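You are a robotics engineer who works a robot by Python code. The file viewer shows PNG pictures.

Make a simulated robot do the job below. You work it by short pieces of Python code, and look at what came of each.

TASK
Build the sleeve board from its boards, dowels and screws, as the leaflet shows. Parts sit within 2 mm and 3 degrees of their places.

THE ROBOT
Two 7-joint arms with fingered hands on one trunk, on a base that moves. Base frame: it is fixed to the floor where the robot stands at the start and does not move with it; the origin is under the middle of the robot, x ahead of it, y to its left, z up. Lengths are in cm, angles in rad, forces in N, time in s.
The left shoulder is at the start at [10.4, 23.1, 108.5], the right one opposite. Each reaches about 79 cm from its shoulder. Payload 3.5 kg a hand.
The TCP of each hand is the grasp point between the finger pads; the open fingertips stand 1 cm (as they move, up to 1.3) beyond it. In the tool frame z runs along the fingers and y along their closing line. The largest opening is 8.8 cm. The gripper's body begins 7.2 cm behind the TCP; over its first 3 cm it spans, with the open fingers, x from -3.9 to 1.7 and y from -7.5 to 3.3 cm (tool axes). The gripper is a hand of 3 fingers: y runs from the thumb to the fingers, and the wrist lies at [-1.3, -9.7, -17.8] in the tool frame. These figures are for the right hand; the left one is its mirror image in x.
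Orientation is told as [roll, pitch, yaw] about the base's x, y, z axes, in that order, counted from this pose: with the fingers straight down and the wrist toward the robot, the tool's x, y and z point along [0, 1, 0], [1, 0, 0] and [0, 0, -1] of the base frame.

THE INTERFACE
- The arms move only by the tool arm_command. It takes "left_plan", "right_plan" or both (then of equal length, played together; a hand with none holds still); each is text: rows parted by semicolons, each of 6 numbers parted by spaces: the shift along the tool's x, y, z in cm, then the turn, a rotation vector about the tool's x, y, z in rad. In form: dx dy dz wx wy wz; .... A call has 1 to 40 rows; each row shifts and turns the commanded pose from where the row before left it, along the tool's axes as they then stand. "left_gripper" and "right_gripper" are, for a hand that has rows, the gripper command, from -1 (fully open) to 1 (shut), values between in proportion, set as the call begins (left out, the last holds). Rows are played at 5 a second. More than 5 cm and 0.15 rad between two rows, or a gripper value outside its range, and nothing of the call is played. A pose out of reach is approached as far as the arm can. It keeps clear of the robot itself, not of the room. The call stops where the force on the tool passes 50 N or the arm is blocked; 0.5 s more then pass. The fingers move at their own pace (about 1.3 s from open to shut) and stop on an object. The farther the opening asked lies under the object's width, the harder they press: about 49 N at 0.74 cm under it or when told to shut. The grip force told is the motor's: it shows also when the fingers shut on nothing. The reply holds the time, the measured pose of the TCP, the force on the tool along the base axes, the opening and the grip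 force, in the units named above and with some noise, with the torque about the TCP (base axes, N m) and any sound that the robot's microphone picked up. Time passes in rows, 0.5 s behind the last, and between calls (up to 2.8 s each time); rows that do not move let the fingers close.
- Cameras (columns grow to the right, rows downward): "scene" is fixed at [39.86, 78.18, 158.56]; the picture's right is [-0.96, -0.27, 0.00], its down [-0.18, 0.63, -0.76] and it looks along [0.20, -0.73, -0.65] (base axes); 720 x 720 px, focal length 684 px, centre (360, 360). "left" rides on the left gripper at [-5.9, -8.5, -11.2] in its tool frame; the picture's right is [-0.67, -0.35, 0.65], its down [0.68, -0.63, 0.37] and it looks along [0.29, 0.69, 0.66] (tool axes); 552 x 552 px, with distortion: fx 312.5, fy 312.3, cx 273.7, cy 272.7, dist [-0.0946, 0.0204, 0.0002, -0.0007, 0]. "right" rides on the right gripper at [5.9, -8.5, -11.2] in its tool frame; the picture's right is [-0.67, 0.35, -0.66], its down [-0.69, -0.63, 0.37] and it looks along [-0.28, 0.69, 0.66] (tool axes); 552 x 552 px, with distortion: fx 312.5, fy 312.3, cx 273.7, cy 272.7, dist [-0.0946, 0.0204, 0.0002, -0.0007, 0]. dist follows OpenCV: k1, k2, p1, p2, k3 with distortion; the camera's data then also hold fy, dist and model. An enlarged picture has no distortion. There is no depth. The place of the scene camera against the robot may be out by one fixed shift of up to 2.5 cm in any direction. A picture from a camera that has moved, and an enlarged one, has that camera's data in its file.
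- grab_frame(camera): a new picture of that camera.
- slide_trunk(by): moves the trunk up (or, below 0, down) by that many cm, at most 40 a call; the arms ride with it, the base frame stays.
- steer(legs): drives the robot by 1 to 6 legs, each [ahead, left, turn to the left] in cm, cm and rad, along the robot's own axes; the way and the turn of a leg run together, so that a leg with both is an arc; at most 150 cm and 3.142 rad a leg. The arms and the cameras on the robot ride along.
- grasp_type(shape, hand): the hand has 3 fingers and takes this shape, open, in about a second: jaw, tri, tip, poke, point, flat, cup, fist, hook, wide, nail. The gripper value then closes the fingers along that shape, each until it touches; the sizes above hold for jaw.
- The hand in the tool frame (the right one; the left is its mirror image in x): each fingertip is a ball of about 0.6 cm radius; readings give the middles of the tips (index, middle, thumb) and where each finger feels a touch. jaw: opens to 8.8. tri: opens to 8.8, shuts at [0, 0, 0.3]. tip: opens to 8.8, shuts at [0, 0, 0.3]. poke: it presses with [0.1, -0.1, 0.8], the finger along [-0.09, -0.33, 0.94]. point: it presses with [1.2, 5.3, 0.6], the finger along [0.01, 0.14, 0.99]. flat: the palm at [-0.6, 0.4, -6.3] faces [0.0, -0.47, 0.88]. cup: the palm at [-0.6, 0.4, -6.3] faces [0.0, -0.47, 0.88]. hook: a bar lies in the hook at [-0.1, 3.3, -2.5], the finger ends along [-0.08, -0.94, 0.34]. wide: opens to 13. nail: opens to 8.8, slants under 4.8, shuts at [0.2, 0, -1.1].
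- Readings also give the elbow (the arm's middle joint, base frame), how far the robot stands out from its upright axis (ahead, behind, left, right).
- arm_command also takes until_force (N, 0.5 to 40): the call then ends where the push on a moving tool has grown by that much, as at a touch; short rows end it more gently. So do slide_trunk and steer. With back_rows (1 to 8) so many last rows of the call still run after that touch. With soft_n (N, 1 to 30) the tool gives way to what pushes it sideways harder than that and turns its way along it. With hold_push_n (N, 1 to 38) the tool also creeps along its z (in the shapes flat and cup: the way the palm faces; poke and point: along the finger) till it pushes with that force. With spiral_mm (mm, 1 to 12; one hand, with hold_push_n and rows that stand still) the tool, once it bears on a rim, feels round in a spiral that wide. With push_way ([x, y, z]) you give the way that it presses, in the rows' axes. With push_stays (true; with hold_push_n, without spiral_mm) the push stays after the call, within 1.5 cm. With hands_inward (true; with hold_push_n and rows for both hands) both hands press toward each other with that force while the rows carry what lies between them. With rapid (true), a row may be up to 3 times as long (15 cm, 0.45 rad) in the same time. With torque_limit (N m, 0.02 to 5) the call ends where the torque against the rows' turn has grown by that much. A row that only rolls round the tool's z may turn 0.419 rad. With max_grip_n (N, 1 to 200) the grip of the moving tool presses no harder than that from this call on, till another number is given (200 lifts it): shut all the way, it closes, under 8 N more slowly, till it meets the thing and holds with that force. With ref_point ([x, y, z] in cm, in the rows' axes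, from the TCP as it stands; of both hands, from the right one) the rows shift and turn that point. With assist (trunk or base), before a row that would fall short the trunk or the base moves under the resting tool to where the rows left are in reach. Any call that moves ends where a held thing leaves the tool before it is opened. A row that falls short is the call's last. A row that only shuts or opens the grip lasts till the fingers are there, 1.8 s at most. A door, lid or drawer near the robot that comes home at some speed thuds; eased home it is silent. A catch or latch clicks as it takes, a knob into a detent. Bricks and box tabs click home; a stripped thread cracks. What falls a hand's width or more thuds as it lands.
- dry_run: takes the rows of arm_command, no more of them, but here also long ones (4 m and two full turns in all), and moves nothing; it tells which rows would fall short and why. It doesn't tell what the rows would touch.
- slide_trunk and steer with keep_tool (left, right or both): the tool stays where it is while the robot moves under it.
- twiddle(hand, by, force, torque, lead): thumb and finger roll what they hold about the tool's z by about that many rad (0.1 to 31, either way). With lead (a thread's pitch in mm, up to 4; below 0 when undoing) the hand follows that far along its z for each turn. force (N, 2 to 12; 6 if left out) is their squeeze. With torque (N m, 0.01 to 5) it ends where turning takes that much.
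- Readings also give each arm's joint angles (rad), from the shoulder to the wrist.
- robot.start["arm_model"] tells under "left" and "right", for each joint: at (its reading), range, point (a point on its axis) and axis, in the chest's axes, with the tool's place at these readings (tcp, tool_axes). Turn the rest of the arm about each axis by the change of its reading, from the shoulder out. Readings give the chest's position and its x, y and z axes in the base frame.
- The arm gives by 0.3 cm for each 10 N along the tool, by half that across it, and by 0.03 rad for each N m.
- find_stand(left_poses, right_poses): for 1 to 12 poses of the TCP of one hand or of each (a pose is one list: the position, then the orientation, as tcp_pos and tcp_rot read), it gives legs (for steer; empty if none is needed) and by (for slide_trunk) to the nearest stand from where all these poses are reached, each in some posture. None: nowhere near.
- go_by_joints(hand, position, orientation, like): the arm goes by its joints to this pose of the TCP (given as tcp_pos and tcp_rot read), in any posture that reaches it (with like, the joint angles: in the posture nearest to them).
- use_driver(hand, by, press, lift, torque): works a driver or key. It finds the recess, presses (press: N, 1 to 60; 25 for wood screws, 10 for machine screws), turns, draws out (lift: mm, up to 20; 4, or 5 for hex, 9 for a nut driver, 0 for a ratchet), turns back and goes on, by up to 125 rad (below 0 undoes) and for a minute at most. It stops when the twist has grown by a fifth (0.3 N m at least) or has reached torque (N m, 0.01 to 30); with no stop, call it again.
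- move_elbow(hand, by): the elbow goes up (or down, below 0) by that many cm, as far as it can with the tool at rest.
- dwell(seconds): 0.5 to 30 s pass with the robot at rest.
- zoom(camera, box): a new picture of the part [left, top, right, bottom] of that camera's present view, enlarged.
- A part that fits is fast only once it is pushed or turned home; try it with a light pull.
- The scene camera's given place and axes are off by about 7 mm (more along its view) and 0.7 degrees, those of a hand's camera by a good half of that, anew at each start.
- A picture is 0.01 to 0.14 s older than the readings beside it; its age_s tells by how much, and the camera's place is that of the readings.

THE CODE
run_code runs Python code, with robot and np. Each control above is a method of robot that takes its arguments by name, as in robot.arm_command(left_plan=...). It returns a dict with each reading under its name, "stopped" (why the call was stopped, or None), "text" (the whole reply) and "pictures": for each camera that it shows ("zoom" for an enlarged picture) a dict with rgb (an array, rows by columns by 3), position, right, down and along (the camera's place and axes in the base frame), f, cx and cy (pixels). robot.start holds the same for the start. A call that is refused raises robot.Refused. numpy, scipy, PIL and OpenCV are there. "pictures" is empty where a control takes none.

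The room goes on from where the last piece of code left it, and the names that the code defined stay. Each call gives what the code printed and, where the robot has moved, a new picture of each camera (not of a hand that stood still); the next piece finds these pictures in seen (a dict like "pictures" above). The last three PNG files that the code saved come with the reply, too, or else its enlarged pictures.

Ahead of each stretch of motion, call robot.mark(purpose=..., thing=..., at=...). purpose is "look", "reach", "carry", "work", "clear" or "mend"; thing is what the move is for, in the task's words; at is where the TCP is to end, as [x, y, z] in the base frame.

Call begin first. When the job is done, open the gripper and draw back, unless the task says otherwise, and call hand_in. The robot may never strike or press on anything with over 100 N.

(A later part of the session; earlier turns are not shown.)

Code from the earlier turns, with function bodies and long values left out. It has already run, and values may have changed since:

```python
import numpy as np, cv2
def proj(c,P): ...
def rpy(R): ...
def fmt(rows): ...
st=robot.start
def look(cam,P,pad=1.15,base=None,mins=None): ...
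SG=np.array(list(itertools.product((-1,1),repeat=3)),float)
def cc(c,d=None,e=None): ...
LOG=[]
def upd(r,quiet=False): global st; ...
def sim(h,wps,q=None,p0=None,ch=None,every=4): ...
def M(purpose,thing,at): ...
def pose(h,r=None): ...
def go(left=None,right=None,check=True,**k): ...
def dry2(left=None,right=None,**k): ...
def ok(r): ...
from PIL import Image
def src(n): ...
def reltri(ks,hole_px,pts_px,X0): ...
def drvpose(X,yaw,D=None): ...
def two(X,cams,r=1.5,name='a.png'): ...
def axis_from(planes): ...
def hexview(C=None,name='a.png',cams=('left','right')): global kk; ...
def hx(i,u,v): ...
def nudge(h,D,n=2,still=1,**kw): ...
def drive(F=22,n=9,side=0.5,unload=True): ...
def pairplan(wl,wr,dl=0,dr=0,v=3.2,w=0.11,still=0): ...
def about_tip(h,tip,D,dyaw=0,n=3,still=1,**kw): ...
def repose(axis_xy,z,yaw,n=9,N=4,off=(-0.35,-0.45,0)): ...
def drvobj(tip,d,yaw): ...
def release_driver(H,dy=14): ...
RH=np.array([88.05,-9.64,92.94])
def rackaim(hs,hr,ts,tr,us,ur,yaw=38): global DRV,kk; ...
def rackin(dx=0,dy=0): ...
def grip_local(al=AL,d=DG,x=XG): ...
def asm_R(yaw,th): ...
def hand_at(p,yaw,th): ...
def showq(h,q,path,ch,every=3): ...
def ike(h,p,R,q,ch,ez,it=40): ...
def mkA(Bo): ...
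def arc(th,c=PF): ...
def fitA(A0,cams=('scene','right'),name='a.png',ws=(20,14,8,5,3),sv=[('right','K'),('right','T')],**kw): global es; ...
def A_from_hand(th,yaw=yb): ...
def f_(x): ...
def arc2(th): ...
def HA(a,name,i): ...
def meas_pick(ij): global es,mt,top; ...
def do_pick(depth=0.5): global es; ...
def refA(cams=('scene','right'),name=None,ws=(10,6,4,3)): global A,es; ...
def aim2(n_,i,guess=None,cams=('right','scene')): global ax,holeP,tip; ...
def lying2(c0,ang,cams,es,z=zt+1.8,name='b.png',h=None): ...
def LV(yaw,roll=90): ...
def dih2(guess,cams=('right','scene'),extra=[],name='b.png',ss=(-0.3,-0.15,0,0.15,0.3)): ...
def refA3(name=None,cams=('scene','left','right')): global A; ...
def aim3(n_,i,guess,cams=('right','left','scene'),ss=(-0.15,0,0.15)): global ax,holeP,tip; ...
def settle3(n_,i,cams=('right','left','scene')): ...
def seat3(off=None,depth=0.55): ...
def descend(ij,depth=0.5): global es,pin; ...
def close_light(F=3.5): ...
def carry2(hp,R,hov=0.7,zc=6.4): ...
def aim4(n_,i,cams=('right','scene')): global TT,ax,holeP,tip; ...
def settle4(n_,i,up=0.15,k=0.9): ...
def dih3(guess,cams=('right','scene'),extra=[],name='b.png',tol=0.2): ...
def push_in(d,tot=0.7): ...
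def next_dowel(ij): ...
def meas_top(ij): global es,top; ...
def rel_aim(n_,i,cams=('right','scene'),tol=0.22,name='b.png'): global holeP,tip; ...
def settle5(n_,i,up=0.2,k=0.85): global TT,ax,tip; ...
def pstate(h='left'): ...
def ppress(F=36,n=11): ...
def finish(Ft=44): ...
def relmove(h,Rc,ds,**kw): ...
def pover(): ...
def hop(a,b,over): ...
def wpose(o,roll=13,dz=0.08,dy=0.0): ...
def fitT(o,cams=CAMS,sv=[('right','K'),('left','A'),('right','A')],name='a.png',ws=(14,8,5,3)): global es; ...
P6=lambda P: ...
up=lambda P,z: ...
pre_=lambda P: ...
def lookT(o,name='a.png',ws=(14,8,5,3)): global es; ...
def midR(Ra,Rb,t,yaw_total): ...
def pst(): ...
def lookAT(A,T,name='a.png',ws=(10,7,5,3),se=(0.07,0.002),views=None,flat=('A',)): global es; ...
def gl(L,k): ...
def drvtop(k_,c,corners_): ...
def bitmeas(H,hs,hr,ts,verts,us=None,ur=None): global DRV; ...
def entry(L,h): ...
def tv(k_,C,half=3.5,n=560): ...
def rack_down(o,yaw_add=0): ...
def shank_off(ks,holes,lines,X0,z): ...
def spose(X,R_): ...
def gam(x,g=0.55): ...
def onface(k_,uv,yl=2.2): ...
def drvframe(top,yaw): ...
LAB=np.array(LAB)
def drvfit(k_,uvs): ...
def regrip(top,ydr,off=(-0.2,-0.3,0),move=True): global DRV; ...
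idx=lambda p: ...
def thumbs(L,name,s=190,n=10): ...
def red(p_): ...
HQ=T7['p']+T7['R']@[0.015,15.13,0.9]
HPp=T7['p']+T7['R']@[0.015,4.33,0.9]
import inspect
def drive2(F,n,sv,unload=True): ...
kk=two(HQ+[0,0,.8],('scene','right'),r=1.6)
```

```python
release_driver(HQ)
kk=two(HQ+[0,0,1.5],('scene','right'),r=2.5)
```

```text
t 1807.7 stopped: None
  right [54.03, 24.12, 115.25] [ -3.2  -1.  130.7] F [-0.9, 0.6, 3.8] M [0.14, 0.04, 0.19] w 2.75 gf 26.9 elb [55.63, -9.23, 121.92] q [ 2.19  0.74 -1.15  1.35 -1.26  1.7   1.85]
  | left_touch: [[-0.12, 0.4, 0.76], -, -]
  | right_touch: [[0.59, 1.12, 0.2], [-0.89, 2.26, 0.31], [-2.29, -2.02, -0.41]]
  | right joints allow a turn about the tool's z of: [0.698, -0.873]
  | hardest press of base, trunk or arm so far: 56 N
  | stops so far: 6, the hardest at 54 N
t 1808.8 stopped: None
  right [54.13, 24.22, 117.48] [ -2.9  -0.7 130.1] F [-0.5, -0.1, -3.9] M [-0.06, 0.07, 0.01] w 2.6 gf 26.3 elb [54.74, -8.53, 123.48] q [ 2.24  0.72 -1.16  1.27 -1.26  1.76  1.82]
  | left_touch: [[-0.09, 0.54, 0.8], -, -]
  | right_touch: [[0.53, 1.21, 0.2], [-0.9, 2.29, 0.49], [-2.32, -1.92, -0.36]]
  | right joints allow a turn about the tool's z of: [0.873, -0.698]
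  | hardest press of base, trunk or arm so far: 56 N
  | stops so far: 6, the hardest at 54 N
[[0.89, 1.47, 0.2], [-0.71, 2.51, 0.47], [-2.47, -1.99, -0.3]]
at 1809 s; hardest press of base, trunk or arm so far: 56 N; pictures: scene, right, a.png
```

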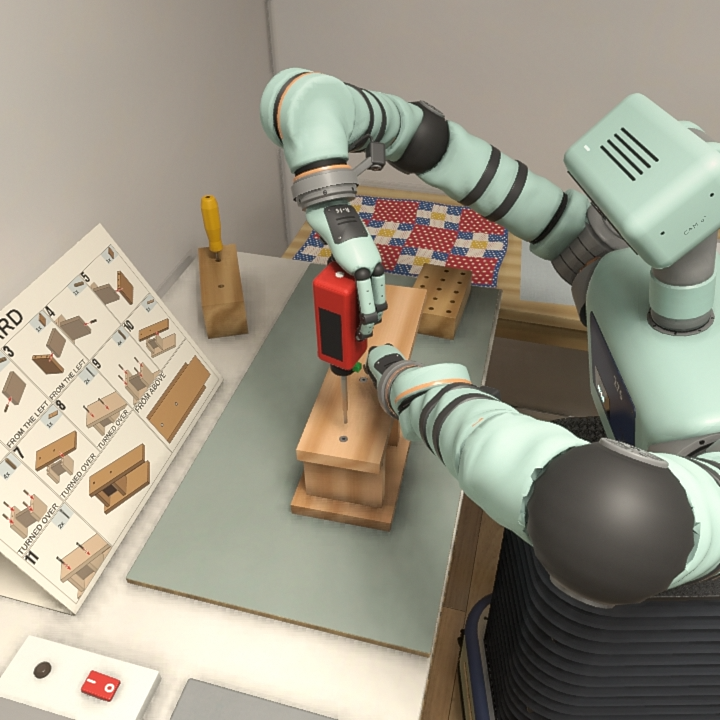

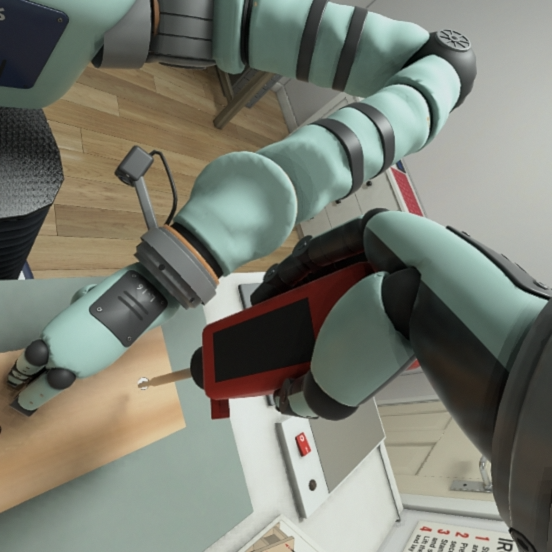

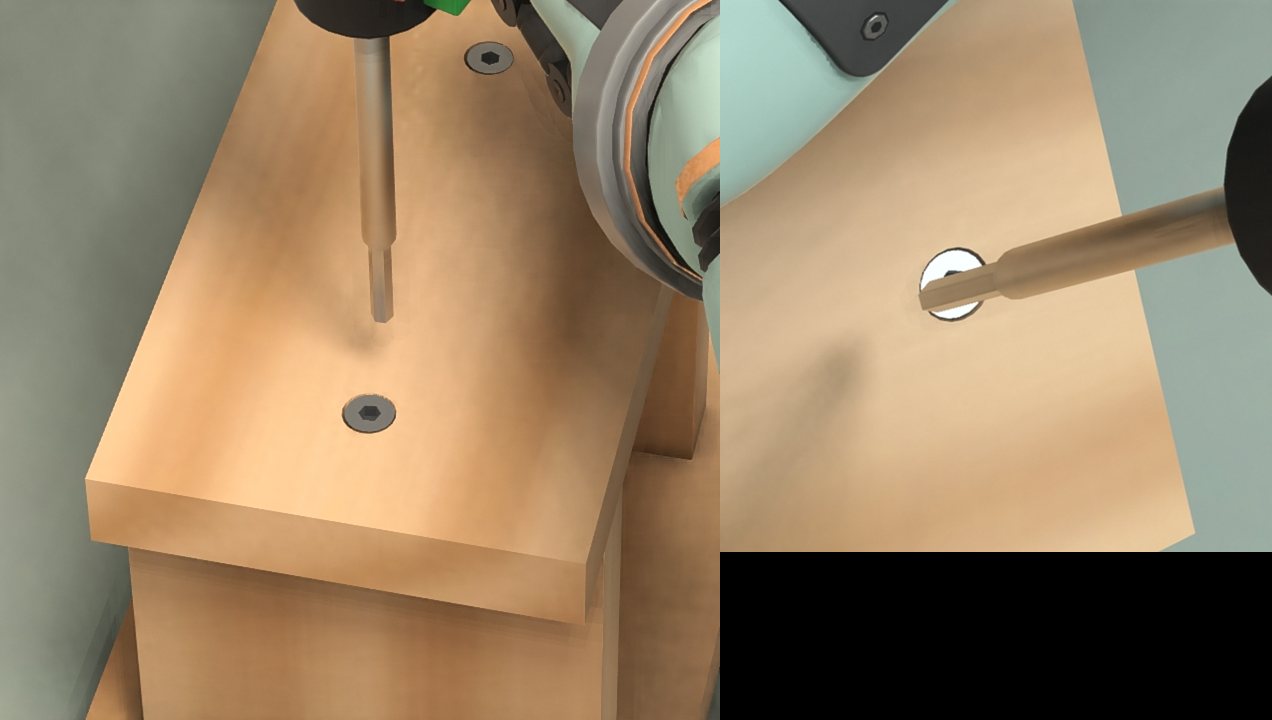

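```python
HP3=np.array([HPp[0],HPp[1],99.734])
ims=[]
for X in (HQ,HP3):
    c_=look('scene',np.array(X)+SG*0.8,1.0);k_=cc(c_);u=proj(k_,X[None])[0];print(u,k_['f'] if isinstance(k_,dict) else '')
    im=Image.fromarray(c_['rgb']).crop((int(u[0])-60,int(u[1])-60,int(u[0])+60,int(u[1])+60)).resize((720,720),Image.BICUBIC);ims.append(np.array(im))
Image.fromarray(np.hstack(ims)).save('b.png')
o=reltri(kk,[(369,413),(953-720,284)],[[(382,319),(921-720,300)]],HQ)[0]
d=axis_from([(kk[0],(379,245),(372,40)),(kk[1],(1003-720,277),(1225-720,215))])
p,R=pose('right');print(R.T@(HQ+o-p),R.T@d)
```

```text
[363.337 359.947] 4100.300714356605
[366.234 364.111] 4100.300714356605
[ 0.04  -1.138  1.527] [0.013, 0.013]
axis [ 0.018 -0.072 -0.997] lean [ 1.1 -4.1] cond [1.4  0.23]
[-0.361 -1.051 16.248] [ 0.083 -0.079  0.993]
at 1809 s; hardest press of base, trunk or arm so far: 56 N; pictures: b.png
```

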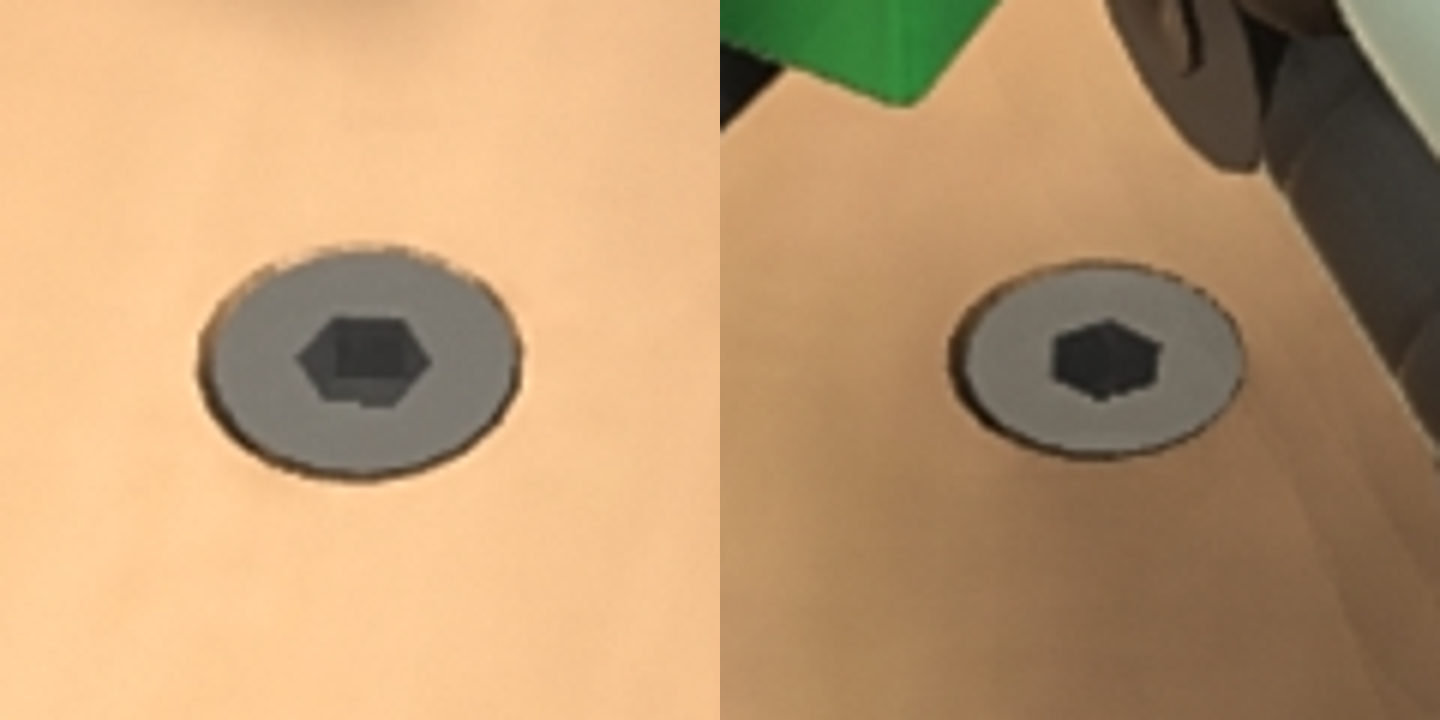

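```python
print(type(LOG),len(LOG),type(LOG[-1]))
def gl(e):
    return e if isinstance(e,dict) else None
import re
for e in LOG:
    t=e['text'] if isinstance(e,dict) else str(e)
    m=re.search(r'right_ft_torque: \[(.*?)\]',t);c=re.search(r'clock: ([\d.]+)',t);f=re.search(r'right_contact_force: \[(.*?)\]',t);pp=re.search(r'right_tcp_pos: \[(.*?)\]',t)
    if m and c:
        tz=float(m.group(1).split(',')[2]);z=float(pp.group(1).split(',')[2])
        if abs(tz)>0.55 and float(c.group(1))>900 or ('heard' in t and float(c.group(1))>900):
            print(c.group(1),pp.group(1),'| F',f.group(1),'| M',m.group(1),[l for l in t.split('\n') if 'heard' in l])
```

```text
<class 'list'> 589 <class 'dict'>
1045.2 50.74, 7.08, 115.1 | F -6.7, -0.6, 17.4 | M 0.08, 0.85, 0.97 []
1205.2 58.81, -4.49, 114.14 | F -4.5, 2.2, 10.9 | M 0.64, 0.71, 1.21 []
1207.9 58.78, -4.56, 113.78 | F -4.6, 2.3, 20.4 | M 0.47, 0.29, 1.3 ['heard: click']
1208.6 58.9, -4.65, 113.84 | F -5.1, 2.4, 0.9 | M 0.49, 0.48, 0.97 []
1281.8 49.75, -3.76, 115.09 | F -5.0, 0.6, 11.4 | M 0.06, 0.63, 0.92 []
1282.8 49.97, -3.67, 114.84 | F -3.9, 3.4, -9.4 | M 0.48, 0.61, 1.01 []
1286.2 49.8, -3.71, 113.92 | F -4.0, 2.9, 18.9 | M 0.44, 0.34, 1.13 ['heard: click']
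1287.0 49.89, -3.79, 113.98 | F -4.0, 2.4, 3.2 | M 0.5, 0.59, 1.3 []
1347.5 55.26, 1.74, 103.24 | F -0.5, 0.8, 0.4 | M 0.0, -0.01, 0.02 ['heard: thud']
1710.0 54.94, 14.39, 116.89 | F -4.2, 0.9, -4.5 | M 0.16, 0.76, 0.94 []
1714.7 54.39, 14.28, 116.14 | F -6.0, -1.0, 22.1 | M 0.23, 1.03, 1.09 []
1715.7 54.67, 14.28, 116.28 | F -6.2, 0.6, 1.5 | M 0.14, 0.95, 0.92 []
1719.2 54.27, 14.09, 115.79 | F -4.7, 0.7, 23.1 | M 0.34, 0.44, 0.78 []
1723.0 54.19, 13.92, 115.32 | F -3.8, 0.5, 25.1 | M 0.29, 0.23, 0.8 []
1726.7 54.12, 14.05, 115.29 | F -3.5, 1.0, 26.1 | M 0.31, 0.2, 1.37 []
1727.6 54.43, 13.95, 115.46 | F -2.8, 1.4, 4.9 | M 0.2, 0.51, 1.32 []
1729.9 54.19, 13.95, 115.23 | F -3.8, 0.2, 27.1 | M 0.35, 0.12, 1.28 []
1730.4 54.38, 13.94, 115.52 | F -3.9, 2.1, 6.2 | M 0.23, 0.36, 1.35 []
1797.2 53.97, 25.26, 116.85 | F -4.0, 2.6, 16.5 | M 0.25, 0.37, 0.65 []
1801.6 54.02, 25.17, 115.86 | F -3.0, -0.6, 21.9 | M 0.5, 0.36, 0.92 []
1805.8 53.5, 24.69, 114.95 | F -2.5, 4.2, 26.4 | M 0.79, 0.06, 1.66 ['heard: click']
1806.5 53.79, 24.71, 115.03 | F -2.1, 3.2, 3.0 | M 0.5, 0.33, 1.54 []
at 1809 s; hardest press of base, trunk or arm so far: 56 N; pictures: none, as the robot has not moved
```

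```python
DRV={'t':R.T@(HQ+o-p),'a':R.T@d}
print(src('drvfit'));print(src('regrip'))
c_=look('scene',p+np.array([0,1,-3])+SG*6,1.0);ks=cc(c_);Image.fromarray(c_['rgb']).save('a.png')
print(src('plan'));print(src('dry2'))
```

```text
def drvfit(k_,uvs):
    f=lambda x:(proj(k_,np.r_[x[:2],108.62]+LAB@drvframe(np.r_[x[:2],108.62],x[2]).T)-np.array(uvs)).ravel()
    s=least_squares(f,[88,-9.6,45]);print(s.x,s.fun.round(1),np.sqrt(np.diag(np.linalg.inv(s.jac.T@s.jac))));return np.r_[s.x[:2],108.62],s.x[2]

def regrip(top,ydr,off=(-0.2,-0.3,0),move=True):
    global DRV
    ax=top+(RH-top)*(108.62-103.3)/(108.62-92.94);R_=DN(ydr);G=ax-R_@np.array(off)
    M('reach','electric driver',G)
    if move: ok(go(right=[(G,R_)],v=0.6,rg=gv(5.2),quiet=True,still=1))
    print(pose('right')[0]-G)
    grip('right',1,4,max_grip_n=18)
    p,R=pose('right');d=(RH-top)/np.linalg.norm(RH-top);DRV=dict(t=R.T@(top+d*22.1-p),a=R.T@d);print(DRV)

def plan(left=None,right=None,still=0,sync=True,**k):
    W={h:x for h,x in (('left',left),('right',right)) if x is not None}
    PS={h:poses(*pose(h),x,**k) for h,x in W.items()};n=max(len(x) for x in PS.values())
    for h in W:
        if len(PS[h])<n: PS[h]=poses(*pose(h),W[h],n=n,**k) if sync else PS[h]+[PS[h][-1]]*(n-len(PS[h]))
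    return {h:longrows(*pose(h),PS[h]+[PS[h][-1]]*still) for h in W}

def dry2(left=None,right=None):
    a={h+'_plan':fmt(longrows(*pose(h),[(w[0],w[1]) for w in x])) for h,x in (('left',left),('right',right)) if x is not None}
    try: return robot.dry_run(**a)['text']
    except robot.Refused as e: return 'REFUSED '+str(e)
at 1809 s; hardest press of base, trunk or arm so far: 56 N; pictures: a.png
```

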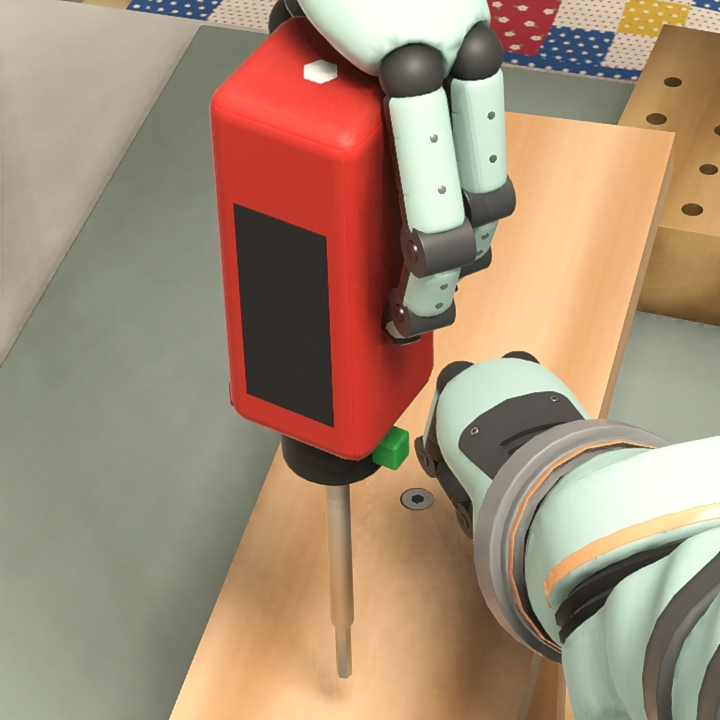

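```python
print(LAB);
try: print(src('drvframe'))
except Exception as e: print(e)
print(drvframe(np.r_[88.05,-9.64,108.62],0.).round(3), drvframe(np.r_[88.05,-9.64,108.62],30.).round(3))
```

```text
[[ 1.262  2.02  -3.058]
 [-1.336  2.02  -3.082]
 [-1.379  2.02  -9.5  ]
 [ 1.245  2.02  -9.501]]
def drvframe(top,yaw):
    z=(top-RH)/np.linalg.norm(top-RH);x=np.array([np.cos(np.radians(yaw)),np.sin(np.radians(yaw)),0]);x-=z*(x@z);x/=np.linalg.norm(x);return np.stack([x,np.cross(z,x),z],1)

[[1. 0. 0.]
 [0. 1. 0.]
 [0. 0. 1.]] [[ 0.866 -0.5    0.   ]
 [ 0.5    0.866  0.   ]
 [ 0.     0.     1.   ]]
at 1809 s; hardest press of base, trunk or arm so far: 56 N; pictures: none, as the robot has not moved
```

```python
from scipy.optimize import least_squares
tipw=HQ+o
def fr_(x):
    z=np.array([x[0],x[1],1.]);z/=np.linalg.norm(z);xx=np.array([np.cos(np.radians(x[2])),np.sin(np.radians(x[2])),0]);xx-=z*(xx@z);xx/=np.linalg.norm(xx);return np.stack([xx,np.cross(z,xx),z],1)
uv=np.array([(234,205),(326,237),(333,427),(247,393)])
def f(x):
    F_=fr_(x);top=tipw+F_[:,2]*22.1;P_=top+LAB@F_.T
    return (proj(ks,P_)-uv).ravel()
s=least_squares(f,[0,0,-35]);print(s.x,s.fun.round(1));F_=fr_(s.x);print('lean',np.degrees(-s.x[:2]).round(1),'yaw',s.x[2]+180,'hand',np.degrees(st['right_tcp_rot']))
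print(R.T@(-F_[:,2]))
```

```text
[ -0.01    0.072 -15.006] [-1.  -2.7 -1.1  0.2  2.1  2.1  1.   1.3]
lean [ 0.6 -4.1] yaw 164.99375748083114 hand [ -2.922  -0.688 130.119]
[ 0.089 -0.073  0.993]
at 1809 s; hardest press of base, trunk or arm so far: 56 N; pictures: none, as the robot has not moved
```

```python
DRV['a']=R.T@(-F_[:,2])
for e in LOG:
    if 1730<e['clock']<1772: print(e['clock'],e['right_tcp_pos'],np.degrees(e['right_tcp_rot']).round(0),e['right_gripper_force'],e['right_fingertips'][2],e['right_contact_force'],e.get('right_joint angles'))
W=[drvpose((63,21,103.5),118),drvpose((75,6,101.5),68),drvpose((85.5,-7,97.5),22),drvpose(RH+[0,0,1.5],12)]
for w in W: print(w[0].round(1),np.degrees(rpy(w[1])).round(1) if np.abs(rpy(w[1])).max()<7 else rpy(w[1]))
print(dry2(right=W))
```

```text
1730.4 [54.38, 13.94, 115.52] [ -4.  -1. 130.] 35.9 [-2.99, -1.97, -0.61] [-3.9, 2.1, 6.2] [2.264, 1.105, -1.34, 1.634, -1.033, 1.628, 1.756]
1731.5 [54.64, 13.49, 115.48] [ -3.  -1. 141.] 36.3 [-2.4, -2.02, -0.26] [-1.0, -0.4, 5.0] [2.251, 1.051, -1.335, 1.545, -1.047, 1.796, 1.499]
1733.8 [54.42, 13.67, 115.3] [ -4.  -1. 141.] 36.0 [-2.34, -2.02, -0.44] [-2.4, -0.7, 22.7] [2.246, 1.054, -1.333, 1.557, -1.051, 1.778, 1.508]
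1734.5 [54.68, 13.67, 115.53] [ -3.  -1. 141.] 36.3 [-2.44, -2.02, -0.3] [-2.1, -0.1, 3.9] [2.251, 1.045, -1.335, 1.539, -1.052, 1.799, 1.497]
1735.6 [54.83, 13.71, 115.55] [ -3.  -1. 141.] 36.4 [-2.37, -2.0, -0.26] [-2.8, 1.0, -1.5] [2.251, 1.044, -1.335, 1.536, -1.054, 1.806, 1.494]
1738.3 [54.49, 13.66, 115.35] [ -4.  -0. 141.] 35.6 [-2.41, -1.95, -0.36] [-4.1, -0.4, 22.2] [2.244, 1.051, -1.332, 1.55, -1.054, 1.785, 1.499]
1738.8 [54.63, 13.6, 115.51] [ -4.  -1. 141.] 35.9 [-2.41, -1.95, -0.36] [-3.1, 0.1, 6.0] [2.248, 1.047, -1.332, 1.541, -1.054, 1.799, 1.496]
1741.7 [54.46, 13.71, 115.26] [ -4.  -1. 141.] 36.3 [-2.53, -1.95, -0.46] [-1.7, -1.1, 31.9] [2.238, 1.056, -1.325, 1.56, -1.052, 1.777, 1.506]
1742.4 [54.54, 13.62, 115.39] [ -3.  -1. 141.] 35.5 [-2.42, -1.93, -0.41] [-1.8, -0.2, 4.2] [2.244, 1.047, -1.326, 1.546, -1.056, 1.798, 1.499]
1743.1 [54.66, 13.66, 115.51] [ -4.  -1. 145.] 27.2 [-2.07, -2.13, -0.33] [-1.7, 0.1, 3.5] [2.243, 1.03, -1.326, 1.518, -1.066, 1.852, 1.414]
1745.0 [54.72, 13.69, 117.47] [ -4.  -0. 144.] 25.8 [-2.37, -2.18, -0.33] [-0.1, -0.3, -4.7] [2.286, 1.009, -1.326, 1.459, -1.082, 1.913, 1.4]
1750.5 [86.57, -8.42, 111.48] [-5. -6. 36.] 14.3 [-1.66, -2.41, -0.02] [-0.5, -0.1, -3.1] [2.136, 1.332, -1.592, 1.136, -1.574, 1.255, 2.663]
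1751.8 [87.11, -8.59, 109.79] [-11.  -4.  36.] 13.6 [-1.59, -2.4, -0.03] [-0.3, -0.3, -3.1] [2.143, 1.326, -1.634, 1.197, -1.676, 1.22, 2.717]
1755.7 [86.99, -8.74, 102.89] [-11.  -4.  36.] 14.2 [-1.59, -2.4, -0.03] [-0.2, 0.4, -1.9] [2.03, 1.375, -1.669, 1.342, -1.677, 1.023, 2.866]
1756.5 [87.0, -8.75, 102.83] [-11.  -4.  36.] 4.8 [-0.86, -2.65, 0.2] [0.1, 0.2, 1.4] [2.032, 1.374, -1.669, 1.337, -1.679, 1.03, 2.859]
1758.7 [87.01, -8.73, 102.86] [-11.  -4.  37.] 0.1 [-0.07, -4.26, 0.17] [-0.5, -0.9, 0.7] [2.033, 1.374, -1.669, 1.339, -1.679, 1.03, 2.861]
1760.5 [87.69, -9.2, 103.28] [ 0. -0. 49.] 0.1 [-0.03, -4.24, 0.21] [-0.8, -0.3, 0.9] [1.948, 1.23, -1.567, 0.908, -1.335, 1.335, 2.215]
1762.8 [87.71, -9.2, 103.29] [-0.  0. 49.] 18.5 [-0.02, -2.62, 0.32] [-0.7, 0.2, 0.0] [1.95, 1.23, -1.567, 0.908, -1.337, 1.335, 2.217]
1767.4 [54.3, -13.94, 110.46] [  1.  -0. 105.] 17.8 [-0.06, -2.62, 0.3] [0.2, 0.1, -3.2] [2.171, 1.995, -1.428, 1.963, -1.176, 1.927, 1.562]
1769.3 [54.3, -14.56, 109.54] [ -1.  -1. 119.] 18.5 [-0.06, -2.62, 0.3] [-0.3, -0.6, -2.8] [2.128, 1.955, -1.436, 1.923, -1.203, 2.063, 1.243]
1770.4 [54.23, -14.58, 109.52] [ -1.  -1. 123.] 18.3 [-0.06, -2.62, 0.3] [-0.6, 0.1, -3.2] [2.121, 1.937, -1.435, 1.913, -1.213, 2.098, 1.176]
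[ 61.5  20.  119.7] [ -5.1  -4.2 118.2]
[ 73.3   6.5 117.7] [-5.1 -4.2 68.2]
[ 84.7  -5.4 113.7] [-5.1 -4.2 22.2]
[ 87.5  -7.9 110.6] [-5.1 -4.2 12.2]
every row is in reach
right fingertips at the last pose, as now bent (base frame): [[88.8, -6.8, 110.4], [90.2, -8.0, 110.3], [86.0, -10.7, 110.9]]
at 1809 s; hardest press of base, trunk or arm so far: 56 N; pictures: scene
```

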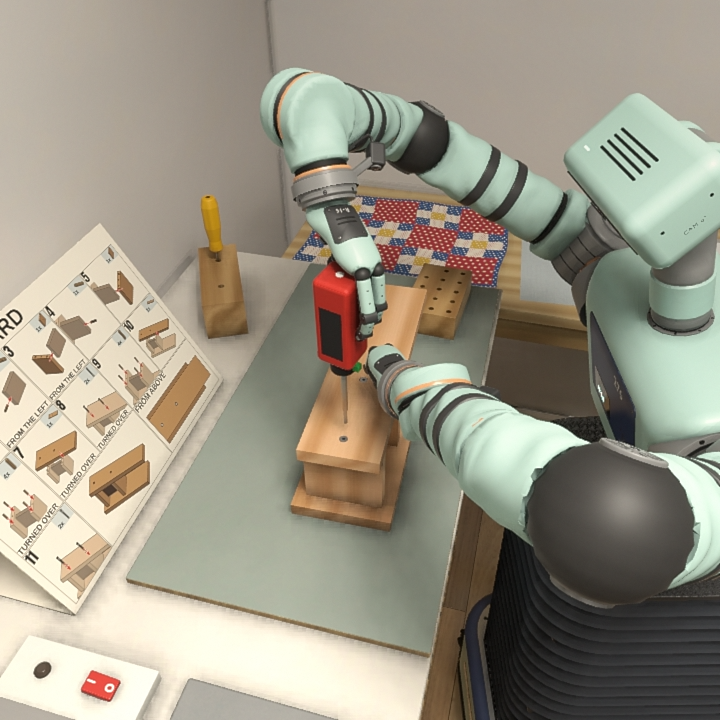

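```python
print([ (j['range']) for j in robot.start['arm_model']['right']['joints']] if 'joints' in robot.start['arm_model']['right'] else robot.start['arm_model']['right'])
for y in (12,20,26):
    W=[drvpose((63,21,103.5),118),drvpose((75,6,101.5),68),drvpose((85.5,-7,97.5),y+10),drvpose(RH+[0,0,1.5],y),drvpose(RH+[0,0,-6.6],y)]
    print(y,dry2(right=W))
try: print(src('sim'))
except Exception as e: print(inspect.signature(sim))
```

```text
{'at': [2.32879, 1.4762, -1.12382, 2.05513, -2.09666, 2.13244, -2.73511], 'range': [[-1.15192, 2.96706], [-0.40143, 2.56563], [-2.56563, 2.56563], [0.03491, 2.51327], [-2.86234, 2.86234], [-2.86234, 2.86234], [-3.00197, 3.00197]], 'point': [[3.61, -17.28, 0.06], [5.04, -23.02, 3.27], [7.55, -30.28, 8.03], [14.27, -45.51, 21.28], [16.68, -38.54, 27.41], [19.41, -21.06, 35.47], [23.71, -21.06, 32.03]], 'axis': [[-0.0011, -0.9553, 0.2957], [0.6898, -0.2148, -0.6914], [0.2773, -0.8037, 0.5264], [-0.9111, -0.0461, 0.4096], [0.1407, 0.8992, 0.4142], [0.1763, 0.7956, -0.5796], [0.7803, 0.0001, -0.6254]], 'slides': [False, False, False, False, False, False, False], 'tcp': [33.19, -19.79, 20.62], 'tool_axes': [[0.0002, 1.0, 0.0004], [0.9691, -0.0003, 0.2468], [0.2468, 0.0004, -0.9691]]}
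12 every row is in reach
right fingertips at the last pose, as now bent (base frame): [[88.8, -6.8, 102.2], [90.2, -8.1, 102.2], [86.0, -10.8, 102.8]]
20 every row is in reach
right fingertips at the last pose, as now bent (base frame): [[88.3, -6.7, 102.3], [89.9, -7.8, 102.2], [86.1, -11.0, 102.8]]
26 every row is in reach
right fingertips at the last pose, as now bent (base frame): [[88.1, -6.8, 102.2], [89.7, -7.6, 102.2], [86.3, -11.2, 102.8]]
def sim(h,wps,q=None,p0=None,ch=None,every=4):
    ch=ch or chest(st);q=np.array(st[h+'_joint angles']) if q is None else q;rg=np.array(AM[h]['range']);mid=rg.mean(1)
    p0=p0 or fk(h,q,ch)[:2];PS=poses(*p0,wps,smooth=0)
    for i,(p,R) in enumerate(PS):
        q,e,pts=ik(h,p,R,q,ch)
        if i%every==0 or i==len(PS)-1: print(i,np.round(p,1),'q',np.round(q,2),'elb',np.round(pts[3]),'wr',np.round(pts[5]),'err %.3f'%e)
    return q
at 1809 s; hardest press of base, trunk or arm so far: 56 N; pictures: scene
```

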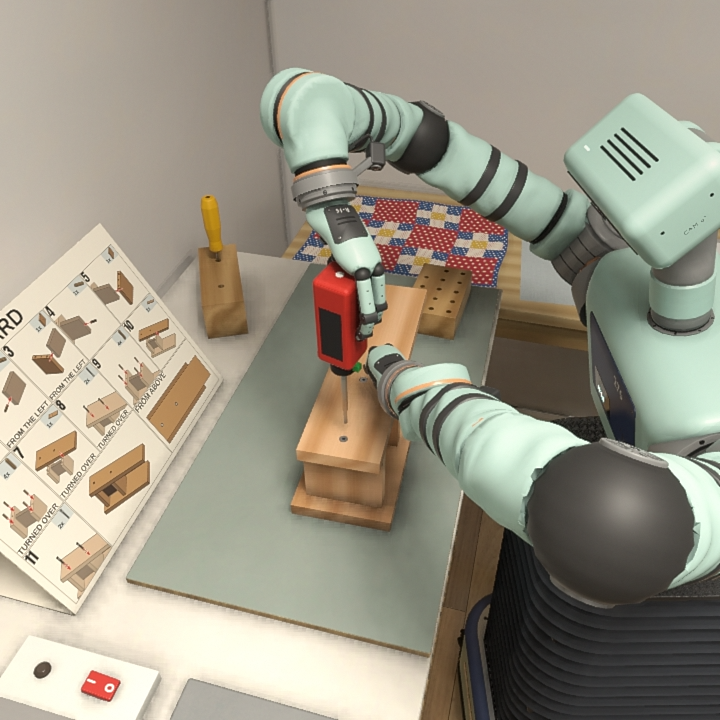

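```python
for y in (14,22):
    W=[drvpose((63,21,103.5),118),drvpose((75,6,101.5),68),drvpose((85.5,-7,97.5),y+10),drvpose(RH+[0,0,1.5],y),drvpose(RH+[0,0,-6.6],y)]
    print(y);sim('right',W,every=5)
for e in LOG:
    pp=np.array(e['right_tcp_pos'])
    if np.linalg.norm(pp[:2]-RH[:2])<3 and pp[2]<104: print(e['clock'],pp,np.degrees(e['right_tcp_rot']).round(0),e['right_gripper_force'],e.get('right_joint angles'))
```

```text
14
0 [ 57.2  22.3 118.6] q [ 2.22  0.78 -1.16  1.24 -1.28  1.76  1.81] elb [ 55. -11. 123.] wr [ 63.  14. 136.] err 0.000
5 [ 67.7  12.9 118.6] q [ 2.17  1.08 -1.22  1.33 -1.4   1.59  2.18] elb [ 54. -20. 122.] wr [ 68.   2. 136.] err 0.000
10 [ 76.3   3.3 116.6] q [ 2.16  1.27 -1.34  1.37 -1.64  1.47  2.64] elb [ 52. -25. 122.] wr [ 70.  -6. 134.] err 0.000
15 [ 85.6  -6.2 112.7] q [ 1.92  1.24 -1.11  1.21 -2.2   1.61  2.97] elb [ 54. -25. 117.] wr [ 75. -10. 130.] err 0.000
18 [ 87.5  -7.9 102.5] q [ 1.41  1.07 -0.52  1.32 -2.73  1.75  2.97] elb [ 56. -25. 106.] wr [ 77. -10. 120.] err 0.000
22
0 [ 57.2  22.3 118.5] q [ 2.22  0.78 -1.16  1.24 -1.28  1.76  1.81] elb [ 55. -11. 123.] wr [ 63.  14. 136.] err 0.000
5 [ 67.7  13.  118.6] q [ 2.17  1.08 -1.22  1.33 -1.4   1.59  2.18] elb [ 54. -20. 122.] wr [ 68.   2. 136.] err 0.000
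10 [ 76.8   2.7 116.4] q [ 2.15  1.27 -1.34  1.36 -1.63  1.47  2.6 ] elb [ 52. -25. 122.] wr [ 70.  -6. 133.] err 0.000
15 [ 87.2  -8.  110.4] q [ 1.99  1.27 -1.34  1.17 -1.98  1.41  2.97] elb [ 53. -26. 118.] wr [ 77. -12. 127.] err 0.000
17 [ 87.2  -8.  102.5] q [ 1.48  1.19 -0.72  1.32 -2.4   1.55  2.96] elb [ 55. -27. 109.] wr [ 77. -12. 120.] err 0.000
1078.4 [ 87.25  -8.54 103.49] [ -9. -15.  47.] 30.2 [1.662, 1.475, -1.166, 1.388, -1.571, 0.951, 2.609]
1079.7 [ 87.42  -8.79 103.65] [ -9. -14.  47.] 6.0 [1.674, 1.471, -1.173, 1.384, -1.585, 0.967, 2.606]
1089.3 [ 88.05  -9.17 103.95] [ 1. -1. 46.] 0.1 [1.845, 1.257, -1.281, 0.944, -1.58, 1.435, 2.3]
1090.6 [ 87.72  -9.32 103.25] [-0. -0. 51.] 5.4 [1.833, 1.248, -1.278, 0.923, -1.555, 1.468, 2.178]
1092.7 [ 87.73  -9.16 103.36] [-0. -0. 51.] 18.4 [1.834, 1.244, -1.279, 0.92, -1.557, 1.466, 2.178]
1256.7 [ 87.18  -8.33 103.21] [-12.  -8.  41.] 14.1 [1.703, 1.401, -1.18, 1.384, -1.862, 1.127, 2.775]
1257.9 [ 86.97  -8.33 103.26] [-12.  -7.  41.] 4.0 [1.71, 1.4, -1.183, 1.381, -1.864, 1.138, 2.77]
1262.5 [ 88.21  -9.31 103.94] [-0. -0. 48.] 0.2 [1.798, 1.216, -1.203, 0.89, -1.641, 1.48, 2.232]
1264.0 [ 87.91  -9.17 103.24] [-0. -0. 48.] 0.0 [1.777, 1.229, -1.196, 0.927, -1.634, 1.459, 2.246]
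1266.0 [ 87.96  -9.12 103.24] [-0. -1. 48.] 18.2 [1.775, 1.23, -1.192, 0.93, -1.632, 1.452, 2.25]
1300.6 [ 87.33  -8.53 103.14] [-7. -5. 38.] 14.0 [1.712, 1.356, -1.161, 1.285, -1.838, 1.229, 2.723]
1301.6 [ 87.37  -8.57 103.28] [-7. -5. 38.] 4.5 [1.716, 1.356, -1.164, 1.283, -1.841, 1.232, 2.721]
1303.3 [ 87.35  -8.64 103.11] [-7. -5. 38.] 0.0 [1.712, 1.356, -1.161, 1.283, -1.838, 1.227, 2.723]
1616.0 [ 88.01  -9.02 103.15] [-0. -0. 48.] 0.0 [1.99, 1.218, -1.674, 0.901, -1.251, 1.286, 2.222]
1617.5 [ 88.08  -9.09 103.21] [-0. -0. 48.] 18.0 [1.99, 1.216, -1.674, 0.899, -1.251, 1.288, 2.222]
1650.8 [ 87.86  -9.24 103.24] [-10.  -1.  42.] 17.6 [2.056, 1.312, -1.724, 1.187, -1.497, 1.075, 2.595]
1651.6 [ 87.87  -9.24 103.24] [-10.  -1.  42.] 5.5 [2.056, 1.312, -1.724, 1.189, -1.499, 1.073, 2.597]
1652.9 [ 87.89  -9.16 103.2 ] [-10.  -1.  42.] 0.0 [2.054, 1.312, -1.724, 1.189, -1.499, 1.072, 2.599]
1655.2 [ 88.02  -9.21 103.22] [-10.  -1.  42.] 0.0 [2.058, 1.319, -1.724, 1.197, -1.503, 1.072, 2.602]
1656.1 [ 88.01  -9.23 103.21] [-10.  -1.  42.] 0.1 [2.058, 1.319, -1.724, 1.197, -1.503, 1.072, 2.602]
1662.0 [ 88.02  -9.25 103.18] [-10.  -1.  42.] 0.0 [2.058, 1.318, -1.724, 1.197, -1.503, 1.072, 2.602]
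1664.0 [ 88.02  -9.25 103.17] [-10.  -1.  42.] 0.0 [2.058, 1.318, -1.724, 1.197, -1.503, 1.072, 2.602]
1667.6 [ 88.    -9.25 103.19] [-10.  -1.  42.] 0.0 [2.058, 1.318, -1.724, 1.196, -1.501, 1.072, 2.602]
1668.9 [ 88.02  -9.25 103.18] [-10.  -1.  42.] 0.1 [2.058, 1.318, -1.724, 1.197, -1.503, 1.072, 2.602]
1673.1 [ 88.03  -9.26 103.17] [-10.  -1.  42.] 0.1 [2.054, 1.316, -1.724, 1.196, -1.501, 1.07, 2.602]
1674.3 [ 88.02  -9.23 103.18] [-10.  -1.  42.] 0.0 [2.054, 1.318, -1.724, 1.196, -1.501, 1.07, 2.602]
1676.4 [ 88.03  -9.24 103.17] [-10.  -1.  42.] 0.0 [2.054, 1.318, -1.724, 1.196, -1.501, 1.07, 2.602]
1678.0 [ 88.02  -9.24 103.18] [-10.  -1.  42.] 0.1 [2.054, 1.318, -1.724, 1.196, -1.501, 1.07, 2.602]
1682.3 [ 88.    -9.25 103.2 ] [-10.  -1.  42.] 0.0 [2.059, 1.319, -1.724, 1.196, -1.503, 1.073, 2.602]
1683.9 [ 88.01  -9.21 103.19] [-10.  -1.  42.] 0.1 [2.059, 1.318, -1.724, 1.196, -1.503, 1.073, 2.602]
1686.2 [ 88.34  -9.46 103.4 ] [-0.  0. 38.] 0.1 [2.019, 1.26, -1.682, 1.005, -1.368, 1.211, 2.506]
1687.8 [ 88.28  -9.35 103.5 ] [-0.  0. 38.] 0.0 [2.014, 1.253, -1.682, 0.993, -1.367, 1.213, 2.501]
1690.9 [ 88.23  -9.28 103.67] [-0.  0. 38.] 18.2 [2.014, 1.246, -1.682, 0.983, -1.365, 1.216, 2.496]
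1755.7 [ 86.99  -8.74 102.89] [-11.  -4.  36.] 14.2 [2.03, 1.375, -1.669, 1.342, -1.677, 1.023, 2.866]
1756.5 [ 87.    -8.75 102.83] [-11.  -4.  36.] 4.8 [2.032, 1.374, -1.669, 1.337, -1.679, 1.03, 2.859]
1758.7 [ 87.01  -8.73 102.86] [-11.  -4.  37.] 0.1 [2.033, 1.374, -1.669, 1.339, -1.679, 1.03, 2.861]
1760.5 [ 87.69  -9.2  103.28] [ 0. -0. 49.] 0.1 [1.948, 1.23, -1.567, 0.908, -1.335, 1.335, 2.215]
1762.8 [ 87.71  -9.2  103.29] [-0.  0. 49.] 18.5 [1.95, 1.23, -1.567, 0.908, -1.337, 1.335, 2.217]
at 1809 s; hardest press of base, trunk or arm so far: 56 N; pictures: none, as the robot has not moved
```

```python
y=25
W=[drvpose((63,21,103.5),118),drvpose((75,6,101.5),72),drvpose((85.5,-7,97.5),y+8),drvpose(RH+[0,0,1.3],y)]
M('carry','electric driver',drvpose(RH+[0,0,-6.4],y)[0])
ok(go(right=W,v=3.2,w=0.12,still=1));print(st['right_fingertips'])
kk=two(RH+[0,0,1.5],('scene','right'),r=2.5)
```

```text
rows 20
t 1813.3 stopped: None
  right [87.22, -8.11, 110.33] [-5.2 -4.4 25.2] F [0.0, 0.5, -3.8] M [0.06, 0.02, 0.04] w 2.46 gf 26.0 elb [53.01, -26.26, 118.9] q [ 2.03  1.3  -1.41  1.18 -1.89  1.36  2.93]
  | left_touch: [[-0.15, 0.53, 0.74], -, -]
  | right_touch: [[0.44, 1.13, 0.19], [-0.89, 2.16, 0.57], [-2.65, -1.75, -0.34]]
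  | right joints allow a turn about the tool's z of: [0.0, -0.698]
  | hardest press of base, trunk or arm so far: 56 N
  | stops so far: 6, the hardest at 54 N
[[0.63, 1.44, 0.18], [-0.58, 2.41, 0.48], [-2.85, -2.09, -0.41]]
at 1813 s; hardest press of base, trunk or arm so far: 56 N; pictures: scene, right, a.png
```

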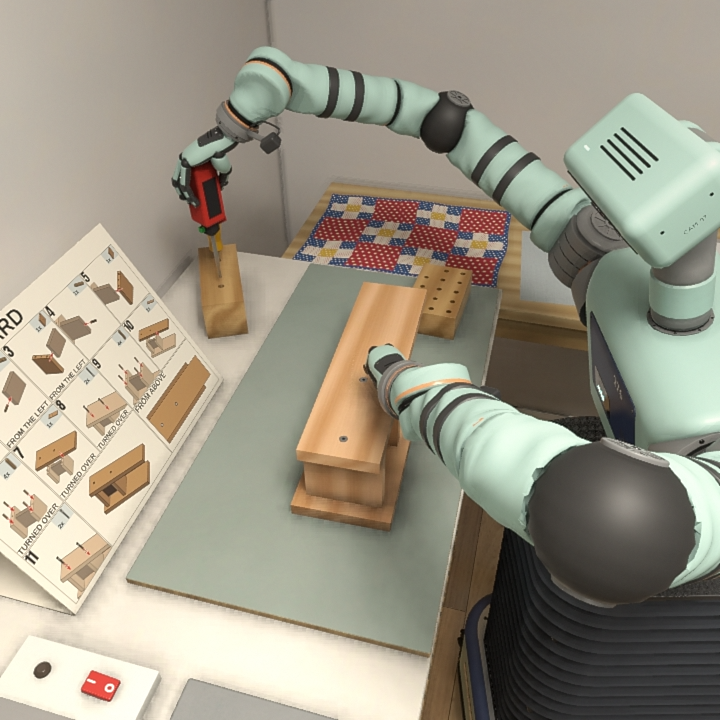

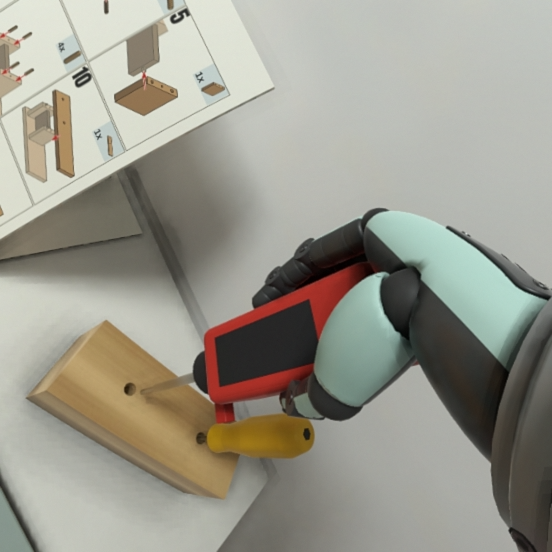

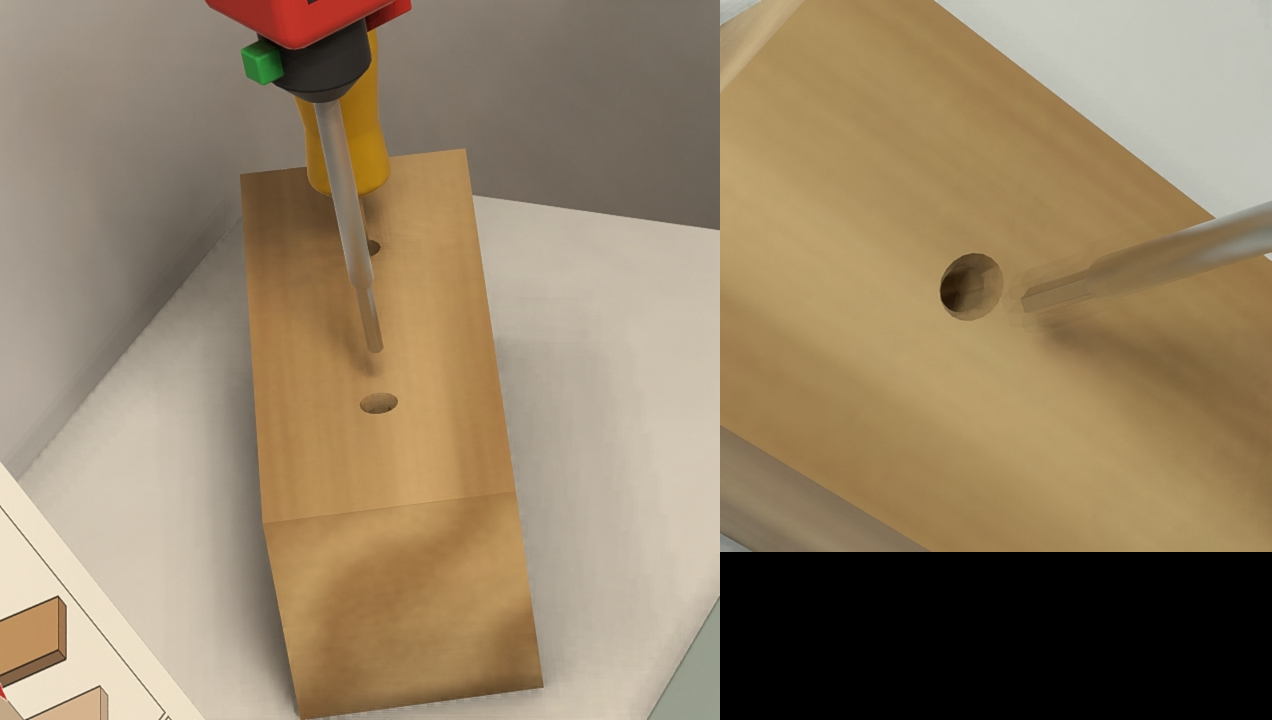

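```python
o=reltri(kk,[(379,403),(971-720,287)],[[(377,351),(1024-720,301)]],RH)[0]
d=axis_from([(kk[0],(364,285),(326,104)),(kk[1],(1092-720,280),(1270-720,221))])
```

```text
[ 0.028 -0.464  1.476] [0.019, 0.019]
axis [-0.022 -0.036 -0.999] lean [-1.2 -2.1] cond [1.31 0.54]
at 1813 s; hardest press of base, trunk or arm so far: 56 N; pictures: none, as the robot has not moved
```

```python
p,R=pose('right');DRV={'t':R.T@(RH+o-p),'a':R.T@d};print(DRV)
ok(go(right=[drvpose(RH+[0,0,0.45],27)],v=0.5,still=1))
kk=two(RH+[0,0,1.5],('scene','right'),r=2.5)
```

```text
{'t': array([-0.735, -1.279, 15.993]), 'a': array([ 0.066, -0.111,  0.992])}
rows 6
t 1815.0 stopped: None
  right [86.77, -8.34, 109.44] [-3.6 -6.1 27.4] F [-0.2, -0.8, -3.7] M [0.06, 0.03, -0.03] w 2.46 gf 25.8 elb [52.75, -27.67, 118.18] q [ 1.97  1.35 -1.37  1.25 -1.84  1.29  2.93]
  | left_touch: [[-0.14, 0.55, 0.86], -, -]
  | right_touch: [[0.35, 1.2, 0.22], [-0.85, 2.02, 0.48], [-2.65, -1.79, -0.43]]
  | right joints allow a turn about the tool's z of: [0.0, -0.873]
  | hardest press of base, trunk or arm so far: 56 N
  | stops so far: 6, the hardest at 54 N
at 1815 s; hardest press of base, trunk or arm so far: 56 N; pictures: scene, right, a.png
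```

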